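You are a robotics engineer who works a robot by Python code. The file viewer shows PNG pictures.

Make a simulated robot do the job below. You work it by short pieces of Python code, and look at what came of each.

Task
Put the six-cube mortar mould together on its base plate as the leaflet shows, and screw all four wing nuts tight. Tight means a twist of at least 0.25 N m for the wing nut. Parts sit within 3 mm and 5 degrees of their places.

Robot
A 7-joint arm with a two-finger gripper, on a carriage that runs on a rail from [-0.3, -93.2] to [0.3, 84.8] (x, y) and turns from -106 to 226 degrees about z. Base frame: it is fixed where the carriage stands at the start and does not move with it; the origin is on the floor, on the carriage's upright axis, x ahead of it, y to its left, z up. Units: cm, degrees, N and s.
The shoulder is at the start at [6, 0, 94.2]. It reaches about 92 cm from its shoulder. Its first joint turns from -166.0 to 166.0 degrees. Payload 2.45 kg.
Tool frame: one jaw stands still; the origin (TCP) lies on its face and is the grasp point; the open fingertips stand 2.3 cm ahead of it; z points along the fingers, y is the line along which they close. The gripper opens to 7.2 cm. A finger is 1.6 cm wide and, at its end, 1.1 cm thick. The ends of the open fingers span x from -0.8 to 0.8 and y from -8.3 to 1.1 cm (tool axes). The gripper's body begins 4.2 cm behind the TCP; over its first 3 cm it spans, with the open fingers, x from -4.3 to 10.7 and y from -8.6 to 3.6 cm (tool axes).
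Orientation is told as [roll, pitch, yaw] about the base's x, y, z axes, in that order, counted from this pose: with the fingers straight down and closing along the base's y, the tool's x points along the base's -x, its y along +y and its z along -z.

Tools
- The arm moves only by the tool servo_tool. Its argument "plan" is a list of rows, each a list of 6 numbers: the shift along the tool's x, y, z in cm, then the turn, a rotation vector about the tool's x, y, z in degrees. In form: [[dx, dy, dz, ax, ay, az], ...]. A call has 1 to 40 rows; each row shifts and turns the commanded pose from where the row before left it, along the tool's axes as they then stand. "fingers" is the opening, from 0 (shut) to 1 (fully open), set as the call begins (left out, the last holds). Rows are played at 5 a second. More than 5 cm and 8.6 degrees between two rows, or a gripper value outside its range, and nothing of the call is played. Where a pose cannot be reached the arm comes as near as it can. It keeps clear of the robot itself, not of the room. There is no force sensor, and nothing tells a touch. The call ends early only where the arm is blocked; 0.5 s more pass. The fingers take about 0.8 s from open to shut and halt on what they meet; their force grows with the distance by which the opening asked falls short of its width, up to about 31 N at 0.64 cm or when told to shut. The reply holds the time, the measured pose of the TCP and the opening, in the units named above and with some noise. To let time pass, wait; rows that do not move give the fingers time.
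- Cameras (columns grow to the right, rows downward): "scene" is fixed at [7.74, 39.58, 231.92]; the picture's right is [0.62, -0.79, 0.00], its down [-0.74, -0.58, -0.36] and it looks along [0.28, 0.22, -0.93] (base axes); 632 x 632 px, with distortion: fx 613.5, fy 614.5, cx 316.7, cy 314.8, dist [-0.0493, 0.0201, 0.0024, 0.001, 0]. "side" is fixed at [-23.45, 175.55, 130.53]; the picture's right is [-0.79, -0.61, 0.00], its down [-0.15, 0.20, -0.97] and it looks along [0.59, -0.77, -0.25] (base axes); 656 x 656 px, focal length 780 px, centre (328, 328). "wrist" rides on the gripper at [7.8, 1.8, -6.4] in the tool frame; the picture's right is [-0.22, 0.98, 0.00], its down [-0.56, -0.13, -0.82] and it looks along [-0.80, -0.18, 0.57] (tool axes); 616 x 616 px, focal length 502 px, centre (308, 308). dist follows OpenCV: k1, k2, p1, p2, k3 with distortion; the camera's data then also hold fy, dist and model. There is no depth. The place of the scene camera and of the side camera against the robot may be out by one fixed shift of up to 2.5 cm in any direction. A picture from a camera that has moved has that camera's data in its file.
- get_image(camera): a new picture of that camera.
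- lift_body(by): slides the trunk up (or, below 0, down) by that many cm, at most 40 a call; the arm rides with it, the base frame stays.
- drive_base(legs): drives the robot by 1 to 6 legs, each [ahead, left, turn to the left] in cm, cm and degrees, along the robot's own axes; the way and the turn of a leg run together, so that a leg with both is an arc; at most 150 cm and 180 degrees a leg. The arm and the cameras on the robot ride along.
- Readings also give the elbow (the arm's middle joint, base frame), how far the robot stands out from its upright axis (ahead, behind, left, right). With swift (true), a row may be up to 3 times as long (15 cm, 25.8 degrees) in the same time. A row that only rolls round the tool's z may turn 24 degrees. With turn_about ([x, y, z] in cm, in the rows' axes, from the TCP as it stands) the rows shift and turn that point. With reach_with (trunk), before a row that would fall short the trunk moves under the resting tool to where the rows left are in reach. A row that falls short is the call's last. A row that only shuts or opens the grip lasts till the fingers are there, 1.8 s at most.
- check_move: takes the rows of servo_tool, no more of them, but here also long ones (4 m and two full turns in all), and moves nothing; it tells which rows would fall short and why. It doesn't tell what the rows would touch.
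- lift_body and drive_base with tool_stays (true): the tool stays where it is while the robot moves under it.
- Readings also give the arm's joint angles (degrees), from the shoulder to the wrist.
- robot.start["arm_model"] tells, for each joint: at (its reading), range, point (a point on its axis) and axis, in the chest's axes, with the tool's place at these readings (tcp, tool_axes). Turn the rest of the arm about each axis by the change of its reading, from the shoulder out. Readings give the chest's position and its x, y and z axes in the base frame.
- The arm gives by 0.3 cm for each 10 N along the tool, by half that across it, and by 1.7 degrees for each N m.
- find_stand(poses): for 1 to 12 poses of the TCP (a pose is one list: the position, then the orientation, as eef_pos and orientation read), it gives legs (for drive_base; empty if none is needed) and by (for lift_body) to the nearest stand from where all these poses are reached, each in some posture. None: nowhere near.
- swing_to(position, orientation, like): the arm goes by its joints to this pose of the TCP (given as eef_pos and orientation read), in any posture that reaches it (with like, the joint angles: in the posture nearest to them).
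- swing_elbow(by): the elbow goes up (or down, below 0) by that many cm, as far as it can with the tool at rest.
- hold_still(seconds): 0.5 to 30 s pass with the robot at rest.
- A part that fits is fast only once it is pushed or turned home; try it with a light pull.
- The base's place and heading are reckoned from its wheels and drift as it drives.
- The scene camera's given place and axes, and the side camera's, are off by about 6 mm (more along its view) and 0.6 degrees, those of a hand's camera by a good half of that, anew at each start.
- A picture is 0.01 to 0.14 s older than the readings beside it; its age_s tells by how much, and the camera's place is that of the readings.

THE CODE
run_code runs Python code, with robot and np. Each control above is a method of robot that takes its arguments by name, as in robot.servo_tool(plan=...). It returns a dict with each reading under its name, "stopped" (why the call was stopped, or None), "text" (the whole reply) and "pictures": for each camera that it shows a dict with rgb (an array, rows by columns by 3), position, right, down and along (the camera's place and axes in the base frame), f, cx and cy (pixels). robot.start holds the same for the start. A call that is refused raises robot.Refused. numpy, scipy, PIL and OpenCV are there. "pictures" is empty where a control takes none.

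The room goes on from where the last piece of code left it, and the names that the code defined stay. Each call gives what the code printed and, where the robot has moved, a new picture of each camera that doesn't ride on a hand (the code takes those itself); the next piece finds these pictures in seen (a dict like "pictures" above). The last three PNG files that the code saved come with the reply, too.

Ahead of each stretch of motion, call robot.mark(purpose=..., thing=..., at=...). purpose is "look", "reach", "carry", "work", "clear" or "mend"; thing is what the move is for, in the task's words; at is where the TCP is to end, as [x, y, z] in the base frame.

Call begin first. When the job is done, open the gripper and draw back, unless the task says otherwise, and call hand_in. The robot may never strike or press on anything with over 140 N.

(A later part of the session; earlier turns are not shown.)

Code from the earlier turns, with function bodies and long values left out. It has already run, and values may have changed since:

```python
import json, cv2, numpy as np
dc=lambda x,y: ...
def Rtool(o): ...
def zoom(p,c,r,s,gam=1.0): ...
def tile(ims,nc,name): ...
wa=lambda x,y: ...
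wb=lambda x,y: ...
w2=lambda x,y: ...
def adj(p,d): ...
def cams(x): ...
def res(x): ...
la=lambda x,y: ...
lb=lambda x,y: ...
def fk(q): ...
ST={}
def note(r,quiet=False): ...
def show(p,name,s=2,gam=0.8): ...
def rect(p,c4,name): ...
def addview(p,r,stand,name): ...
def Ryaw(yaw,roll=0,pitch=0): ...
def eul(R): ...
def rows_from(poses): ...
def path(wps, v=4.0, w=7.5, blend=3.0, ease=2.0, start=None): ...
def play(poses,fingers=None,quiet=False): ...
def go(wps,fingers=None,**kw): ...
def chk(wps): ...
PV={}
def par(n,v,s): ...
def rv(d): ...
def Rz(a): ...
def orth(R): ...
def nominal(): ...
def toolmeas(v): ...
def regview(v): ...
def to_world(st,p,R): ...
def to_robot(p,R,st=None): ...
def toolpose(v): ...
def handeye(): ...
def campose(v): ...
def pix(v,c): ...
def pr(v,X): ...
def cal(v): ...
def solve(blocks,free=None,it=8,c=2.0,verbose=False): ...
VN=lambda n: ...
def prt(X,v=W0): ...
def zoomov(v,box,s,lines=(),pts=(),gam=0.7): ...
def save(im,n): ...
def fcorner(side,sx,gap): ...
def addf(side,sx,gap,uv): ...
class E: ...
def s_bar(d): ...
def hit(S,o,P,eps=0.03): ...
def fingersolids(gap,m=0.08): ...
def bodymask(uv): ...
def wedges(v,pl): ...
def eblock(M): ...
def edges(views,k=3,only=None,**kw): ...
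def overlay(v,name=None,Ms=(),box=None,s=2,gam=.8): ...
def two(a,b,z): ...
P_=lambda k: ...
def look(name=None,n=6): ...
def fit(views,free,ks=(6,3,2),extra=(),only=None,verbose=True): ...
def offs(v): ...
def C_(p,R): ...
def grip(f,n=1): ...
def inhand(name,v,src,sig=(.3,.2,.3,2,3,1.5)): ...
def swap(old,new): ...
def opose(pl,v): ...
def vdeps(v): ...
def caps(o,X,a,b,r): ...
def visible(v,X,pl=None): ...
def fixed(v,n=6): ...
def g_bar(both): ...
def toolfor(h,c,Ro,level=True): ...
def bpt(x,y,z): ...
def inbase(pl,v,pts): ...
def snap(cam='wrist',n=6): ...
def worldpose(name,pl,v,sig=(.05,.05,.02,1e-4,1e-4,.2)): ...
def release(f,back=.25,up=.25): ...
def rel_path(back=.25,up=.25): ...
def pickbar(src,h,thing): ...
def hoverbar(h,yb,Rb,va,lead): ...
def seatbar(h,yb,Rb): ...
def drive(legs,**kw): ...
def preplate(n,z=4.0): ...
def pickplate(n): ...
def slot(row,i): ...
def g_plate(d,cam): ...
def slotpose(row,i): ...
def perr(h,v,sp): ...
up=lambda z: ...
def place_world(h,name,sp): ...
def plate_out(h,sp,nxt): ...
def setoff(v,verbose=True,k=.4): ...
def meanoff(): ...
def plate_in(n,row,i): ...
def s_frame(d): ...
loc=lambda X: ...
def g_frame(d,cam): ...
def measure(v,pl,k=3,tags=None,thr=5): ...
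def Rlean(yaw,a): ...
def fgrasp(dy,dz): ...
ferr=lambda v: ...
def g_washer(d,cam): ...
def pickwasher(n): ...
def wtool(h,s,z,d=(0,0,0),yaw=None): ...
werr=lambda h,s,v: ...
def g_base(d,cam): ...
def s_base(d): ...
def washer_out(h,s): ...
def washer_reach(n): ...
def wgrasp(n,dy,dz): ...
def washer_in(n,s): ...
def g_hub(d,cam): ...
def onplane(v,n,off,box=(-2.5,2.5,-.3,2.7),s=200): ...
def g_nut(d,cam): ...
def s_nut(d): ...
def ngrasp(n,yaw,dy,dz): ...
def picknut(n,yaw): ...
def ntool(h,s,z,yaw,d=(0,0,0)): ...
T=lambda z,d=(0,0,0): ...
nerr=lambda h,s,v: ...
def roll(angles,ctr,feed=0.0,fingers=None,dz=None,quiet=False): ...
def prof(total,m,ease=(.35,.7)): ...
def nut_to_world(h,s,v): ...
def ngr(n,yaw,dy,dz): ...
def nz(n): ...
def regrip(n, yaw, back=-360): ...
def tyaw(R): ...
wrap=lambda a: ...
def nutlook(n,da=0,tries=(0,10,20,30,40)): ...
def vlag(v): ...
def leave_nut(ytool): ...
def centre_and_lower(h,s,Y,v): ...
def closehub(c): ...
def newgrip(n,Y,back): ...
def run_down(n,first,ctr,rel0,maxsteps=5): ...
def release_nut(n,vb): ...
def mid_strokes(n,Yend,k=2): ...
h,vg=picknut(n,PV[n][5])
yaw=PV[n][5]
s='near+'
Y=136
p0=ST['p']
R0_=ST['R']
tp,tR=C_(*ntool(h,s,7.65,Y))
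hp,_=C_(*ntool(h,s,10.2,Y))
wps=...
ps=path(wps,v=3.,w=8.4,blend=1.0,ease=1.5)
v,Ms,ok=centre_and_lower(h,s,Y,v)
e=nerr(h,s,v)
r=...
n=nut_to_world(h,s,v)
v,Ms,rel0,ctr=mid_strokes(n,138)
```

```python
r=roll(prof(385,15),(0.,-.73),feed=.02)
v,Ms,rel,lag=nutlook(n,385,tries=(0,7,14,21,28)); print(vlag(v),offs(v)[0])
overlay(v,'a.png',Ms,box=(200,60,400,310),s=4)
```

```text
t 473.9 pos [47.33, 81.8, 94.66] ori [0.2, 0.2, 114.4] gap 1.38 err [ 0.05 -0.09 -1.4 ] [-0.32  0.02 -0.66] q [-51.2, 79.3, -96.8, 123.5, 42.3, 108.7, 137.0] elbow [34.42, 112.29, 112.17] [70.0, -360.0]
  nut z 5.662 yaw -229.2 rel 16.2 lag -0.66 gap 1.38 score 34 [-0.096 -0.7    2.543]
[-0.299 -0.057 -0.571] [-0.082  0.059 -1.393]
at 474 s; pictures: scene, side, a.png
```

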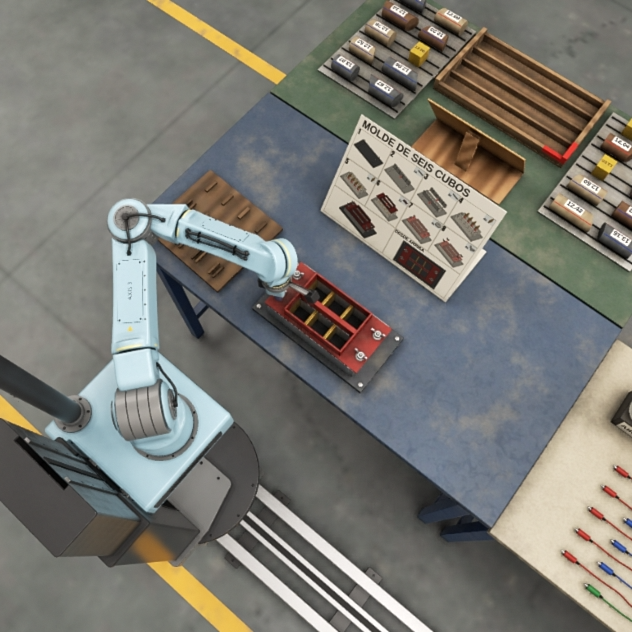

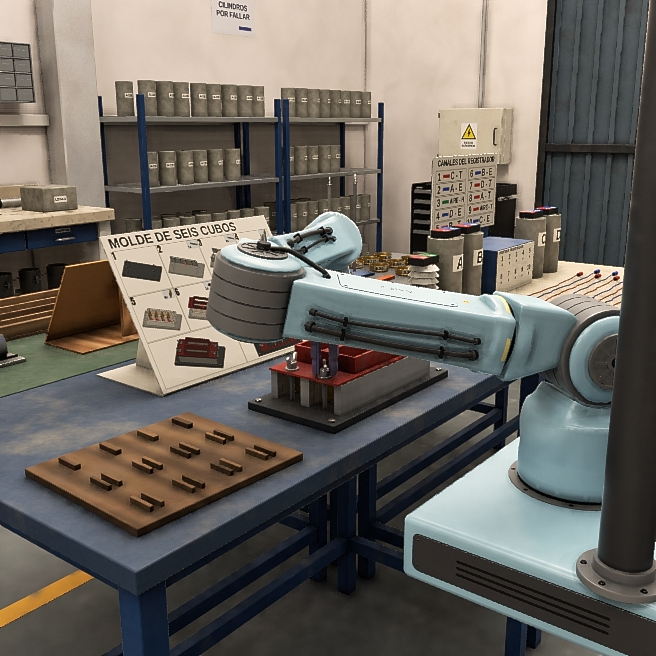

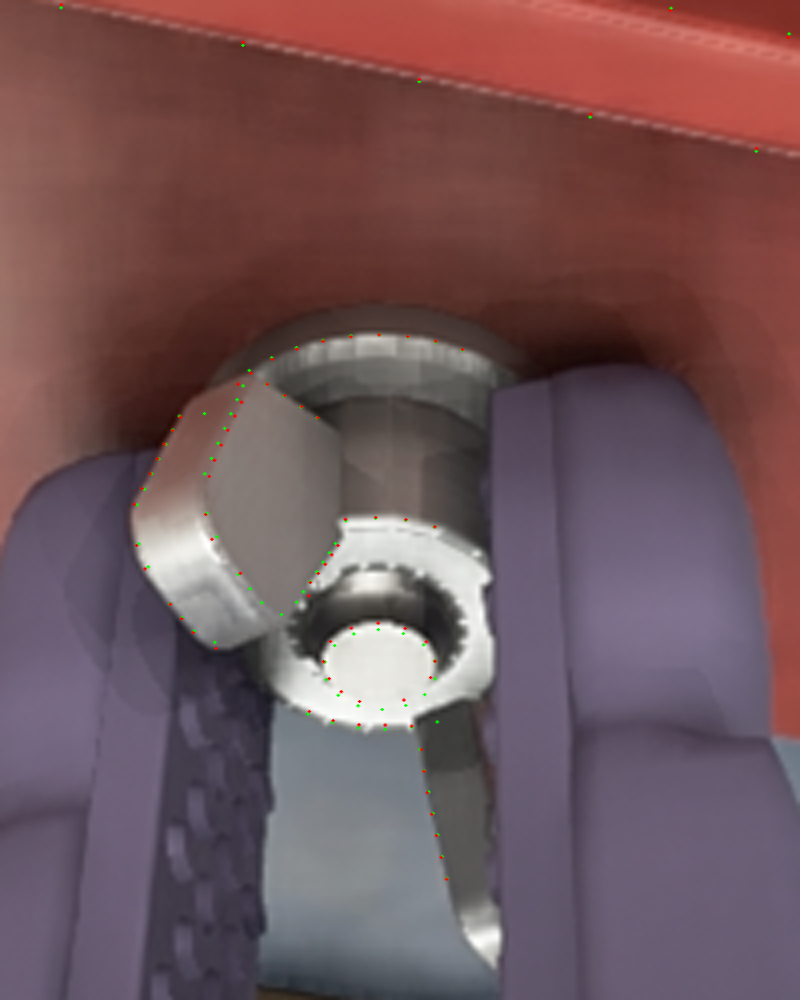

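```python
r=roll([6,10,9,7,3.5],(-.04,-.71),feed=0)
v,Ms,rel,lag=nutlook(n,35.5,tries=(10,17,22)); print(vlag(v))
overlay(v,'a.png',Ms,box=(200,60,400,310),s=4)
```

```text
t 475.3 pos [47.22, 82.45, 94.66] ori [0.2, -0.2, 79.7] gap 1.44 err [ 0.02  0.13 -1.4 ] [0.18 0.08 0.14] q [-50.1, 87.9, -103.2, 123.7, 37.2, 124.5, 161.2] elbow [35.7, 112.2, 106.7] [40.0, -360.0]
  nut z 5.661 yaw -245.9 rel 34.3 lag 0.14 gap 1.44 score 26 [ 0.031 -0.706  2.585]
[0.175 0.07  0.175]
at 475 s; pictures: scene, side, a.png
```

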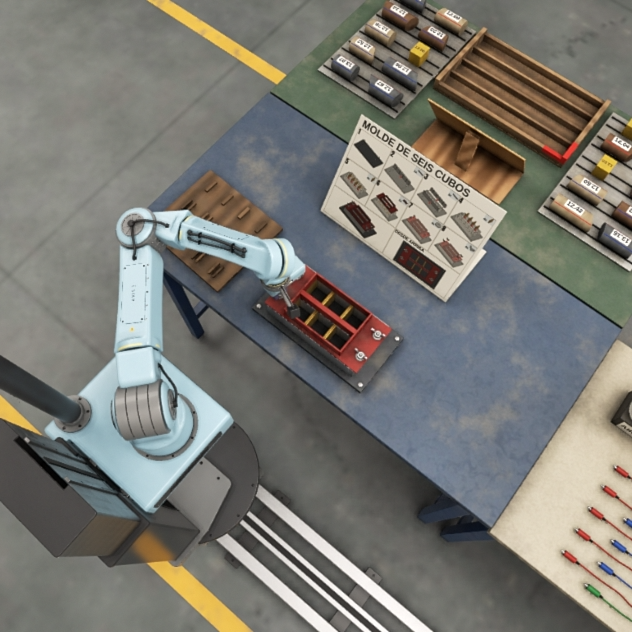

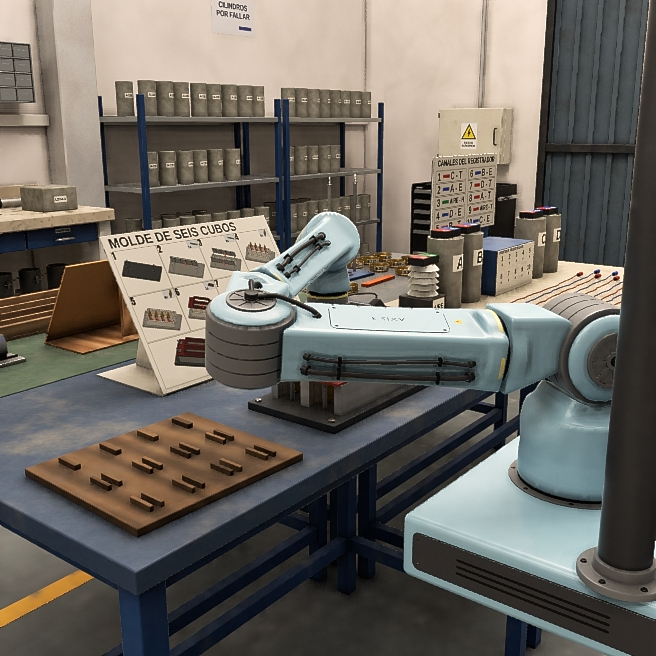

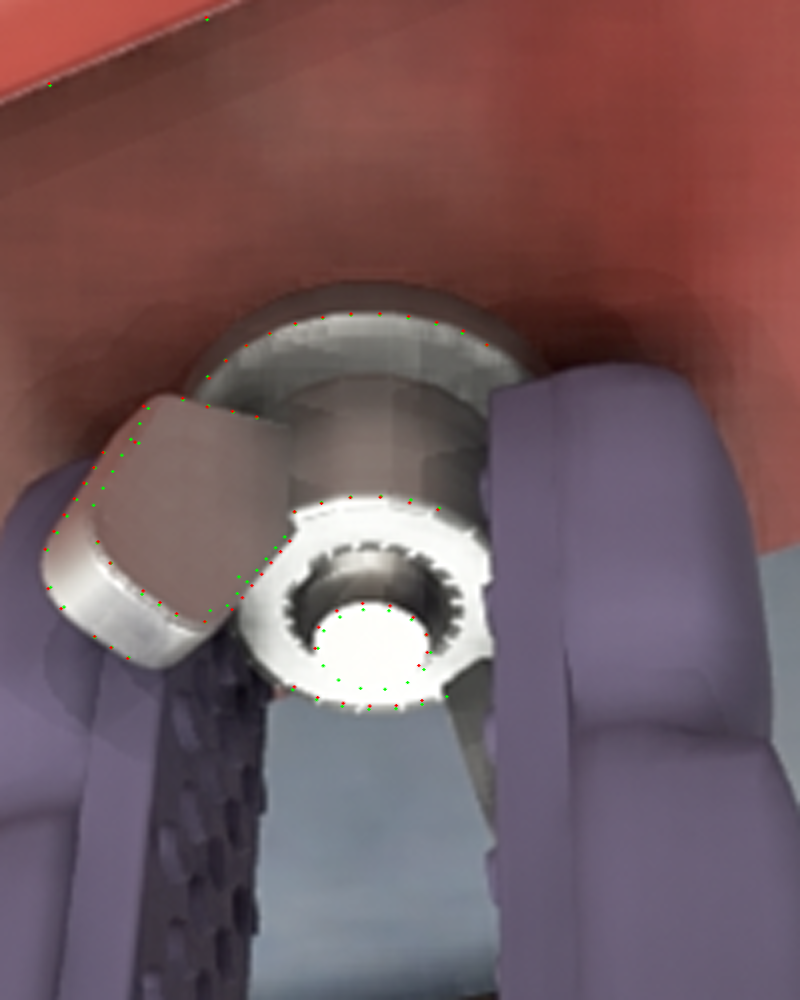

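```python
v,Ms,sb=release_nut(n,v)
if sb>.58:
    ST['mp']=offs(v)[0]; meanoff()
    end=C_(np.array([44,92,112.]),Ryaw(150))
    wps=leave_nut(80)+[end]
    r=chk(wps)
    if 'every row' in r['text']:
        robot.mark(purpose='clear',thing='mortar mould',at=[float(x) for x in end[0]])
        ps=path(wps,v=2.5,w=8.,blend=.8,ease=1.5); k=[i for i,(p,R) in enumerate(ps) if p[2]>wps[1][0][2]+.5][0]+1
        r=play(ps,fingers=.35); print(r['elbow'])
```

```text
t 475.8 pos [47.16, 82.41, 94.73] ori [0.1, 0.0, 78.4] gap 2.56 err [-0.04  0.09 -1.33] [-0.03  0.02 -1.16] q [-50.1, 88.0, -103.5, 123.7, 36.9, 124.8, 162.2] chest z 104.45
  nut z 5.673 yaw -245.3 rel 36.1 lag -1.16 gap 2.56 score 25 [ 0.011 -0.747  2.67 ]
[ 0.06   0.111 -1.007] [-0.139  0.139 -1.256] spring back 1.18 deg = 0.70 N m
every row is in reach
t 478.5 pos [44.21, 92.09, 112.01] ori [-0.2, -0.1, 149.3] gap 2.56 err [ 0.05  0.15 -1.25] [ 0.17 -0.09 -0.66] q [-72.1, 57.2, -108.2, 114.4, 17.2, 110.7, 126.0] chest z 104.45
[20.65, 114.6, 127.47]
at 478 s; pictures: scene, side
```

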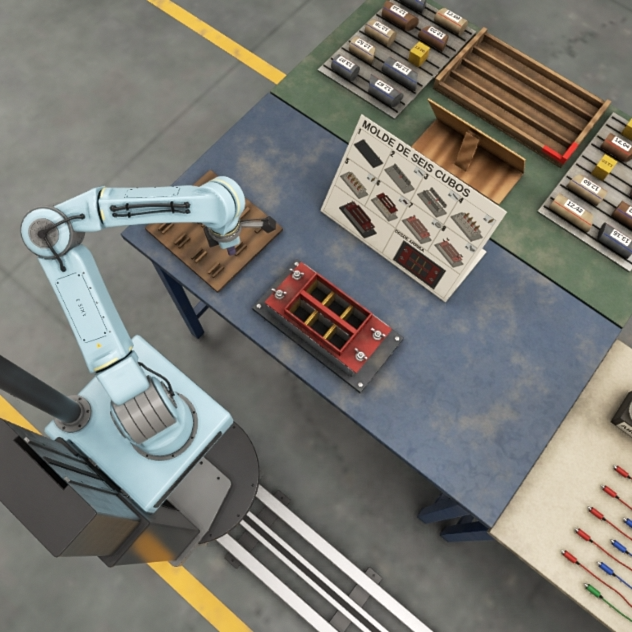

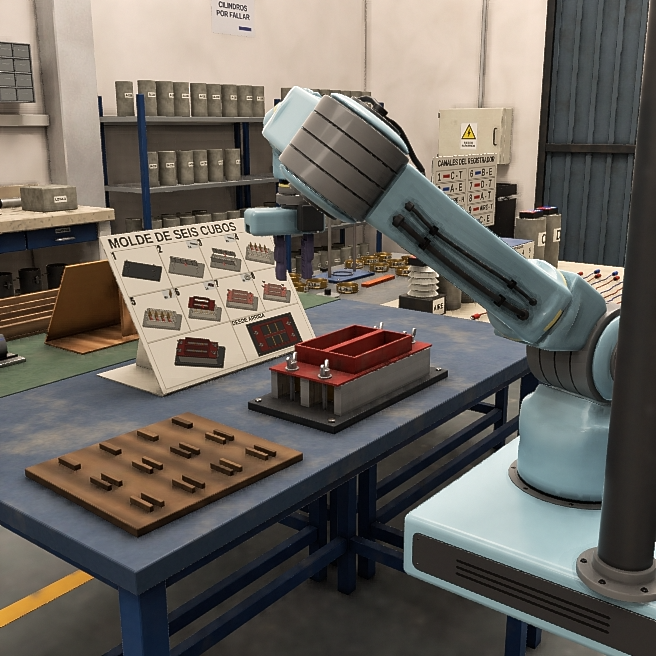

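```python
sc=snap('scene',10); sd=snap('side',10)
from PIL import Image
def crop(a,b,s): return np.array(Image.fromarray(a[b[1]:b[3],b[0]:b[2]]).resize(((b[2]-b[0])*s,(b[3]-b[1])*s),Image.LANCZOS))
Image.fromarray(crop(sc['rgb'],(240,105,515,400),4)).save('a.png')
Image.fromarray(crop(sd['rgb'],(90,205,460,445),4)).save('b.png')
st=robot.start['pictures']
Image.fromarray(np.vstack([np.hstack([st['scene']['rgb'],sc['rgb']]),np.hstack([st['side']['rgb'][:632,:632],sd['rgb'][:632,:632]])])).save('c.png')
```

```text
at 478 s; pictures: a.png, b.png, c.png
```

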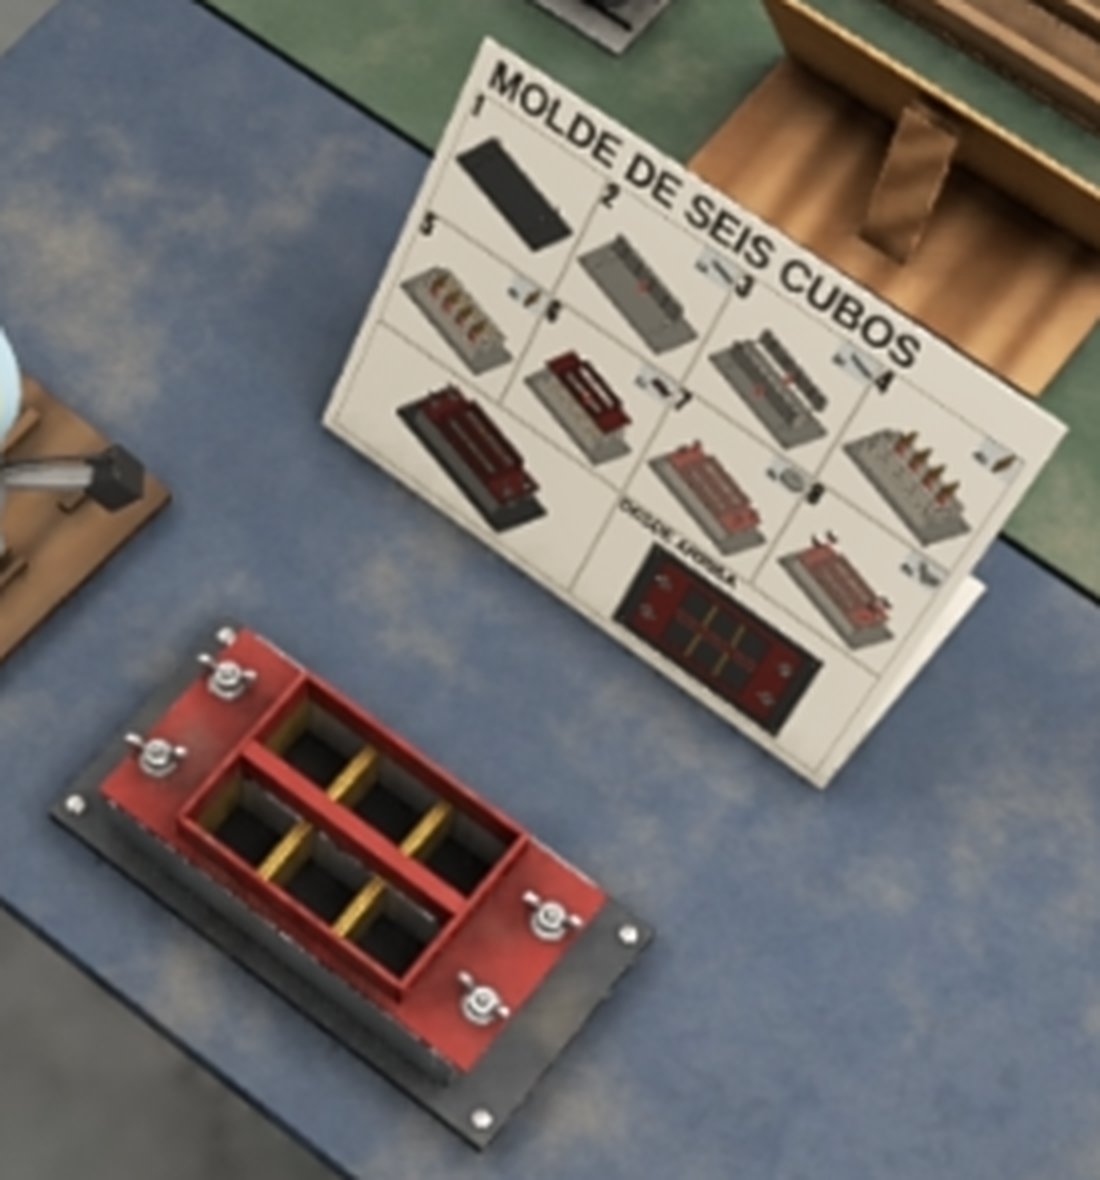

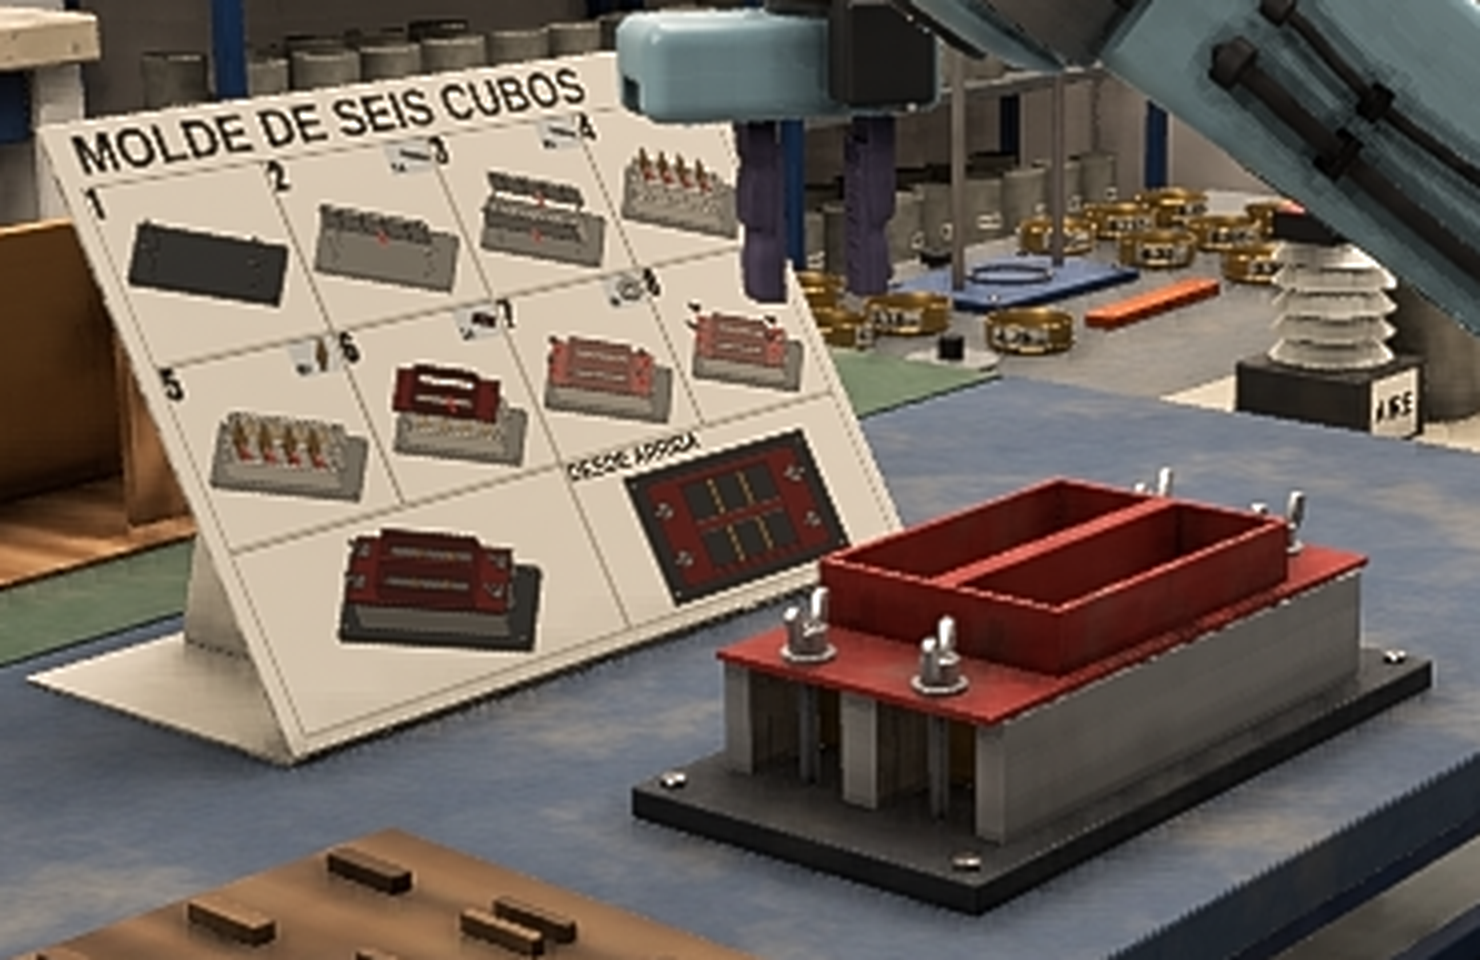

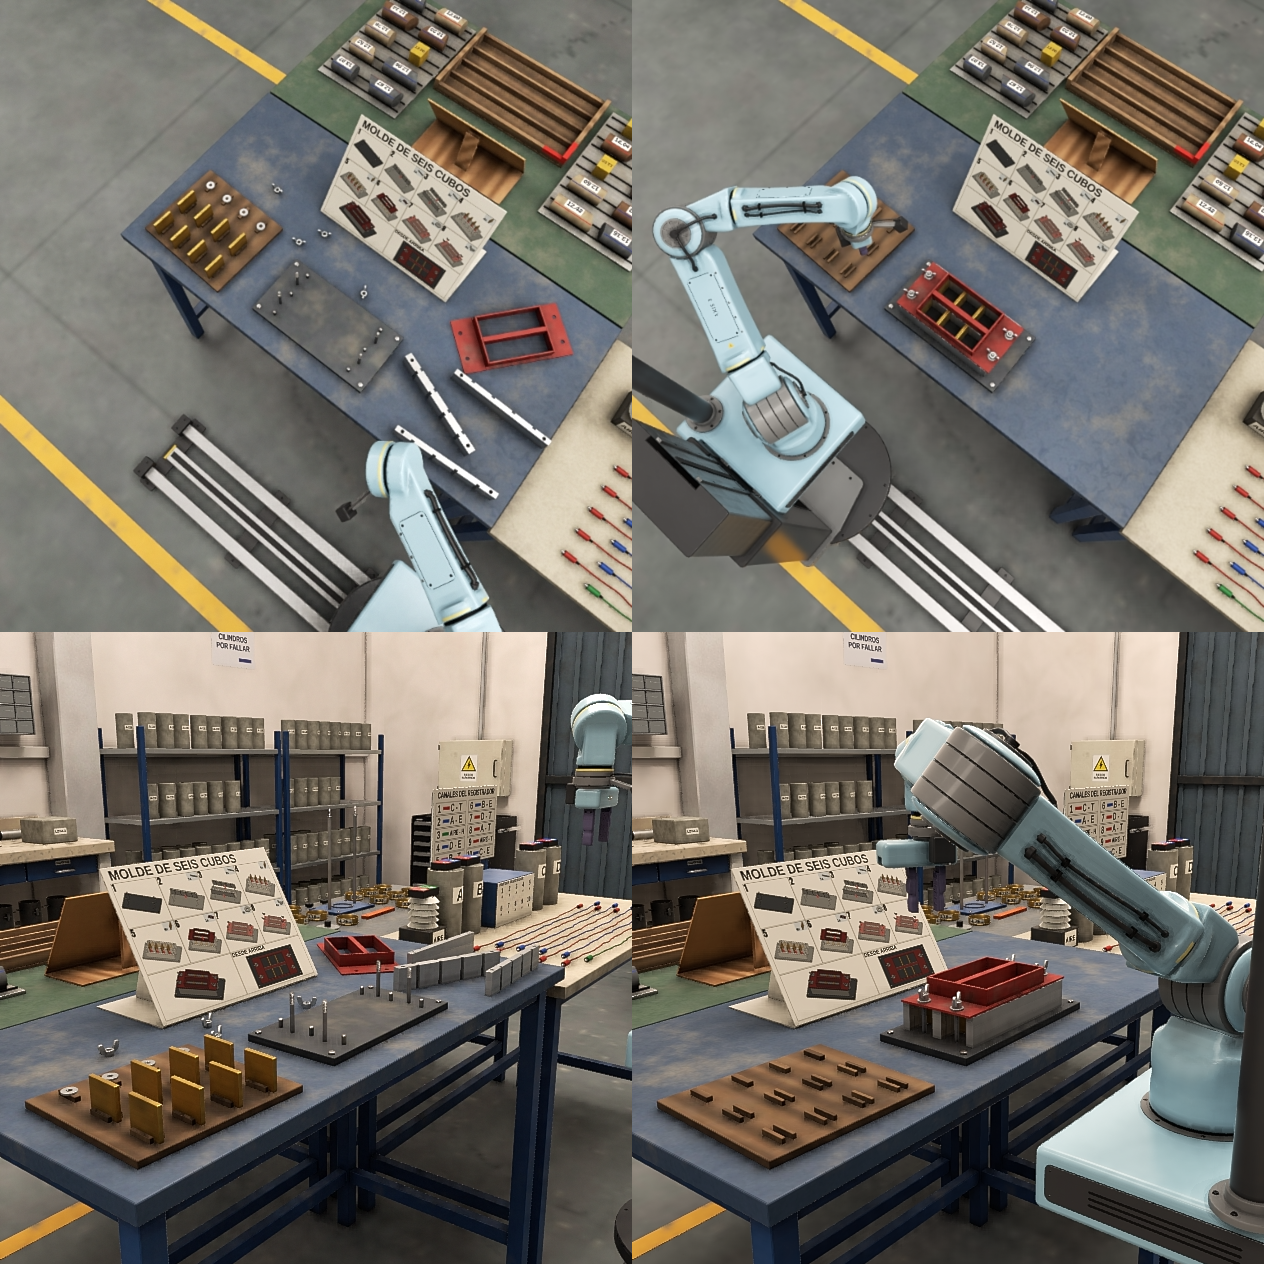

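```python
import cv2
cam=sc; big=crop(sc['rgb'],(250,245,410,395),7).copy()
vs=fixed(v) if False else None
def pj(P):
    d=np.array(P)-np.array(cam['position']); x=d@np.array(cam['right']); y=d@np.array(cam['down']); z=d@np.array(cam['along'])
    return np.array([613.5*x/z+316.7,614.5*y/z+314.8])
for k,(u0,v0) in {'nu3P':(228,680),'nu1P':(157,757),'nu4P':(550,920),'nu2P':(481,1003)}.items():
    a=np.radians(PV[k][5]); c=PV[k][:3]; e=np.array([np.cos(a),np.sin(a),0])
    hub=np.array([240+u0/4,105+v0/4]); b=pj(c+[0,0,1.0])
    for sg in (-1,1):
        q=hub+pj(c+sg*1.8*e+[0,0,2.1])-b; cv2.circle(big,(int((q[0]-250)*7),int((q[1]-245)*7)),3,(0,255,0),-1)
    print(k,round(PV[k][5]%180,1),round(nz(k),2))
Image.fromarray(big).save('a.png')
```

```text
nu3P 107.6 5.68
nu1P 114.7 5.67
nu4P 99.1 5.74
nu2P 84.7 5.73
at 478 s; pictures: a.png
```

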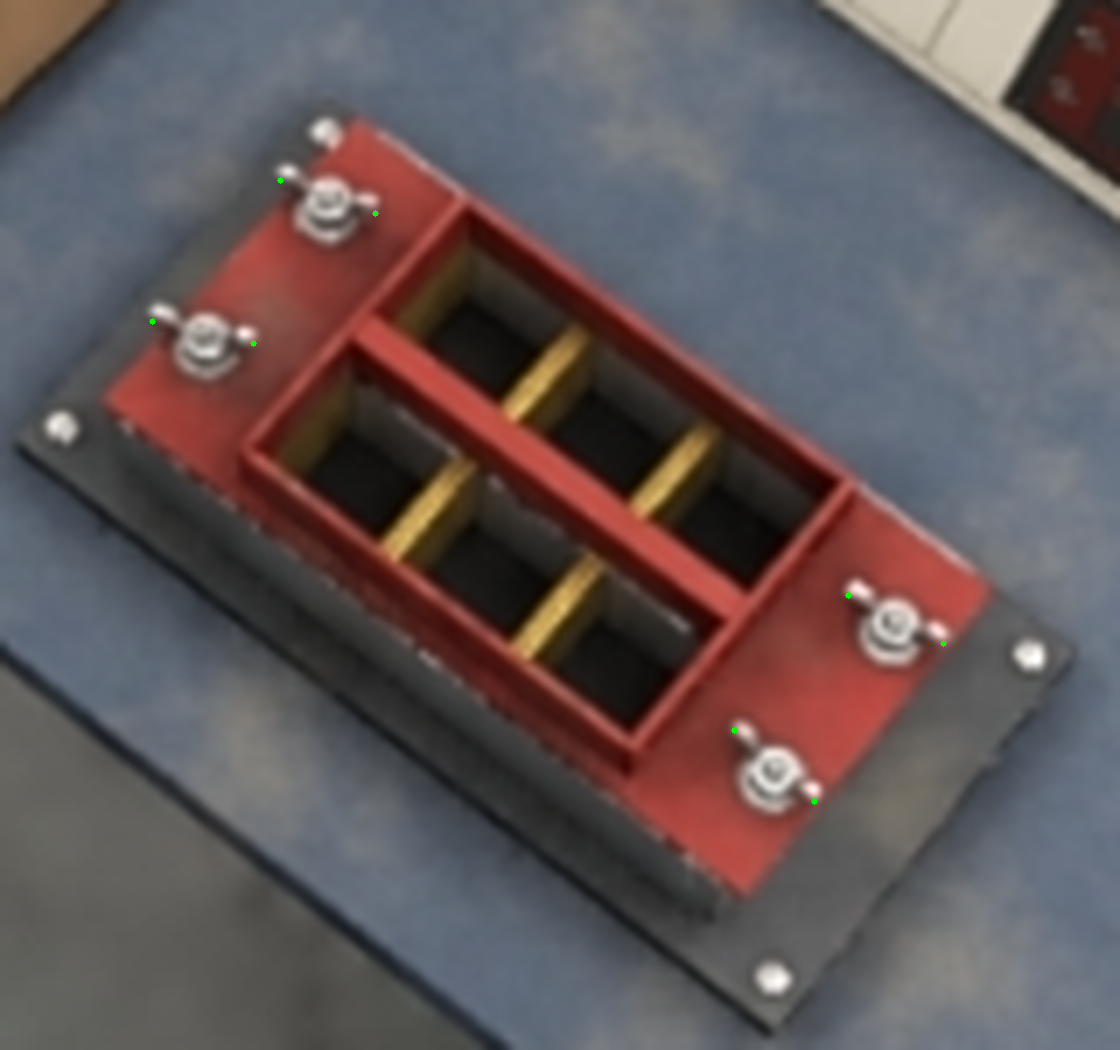

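Request:
hand_in()

```text
Handed in.
```

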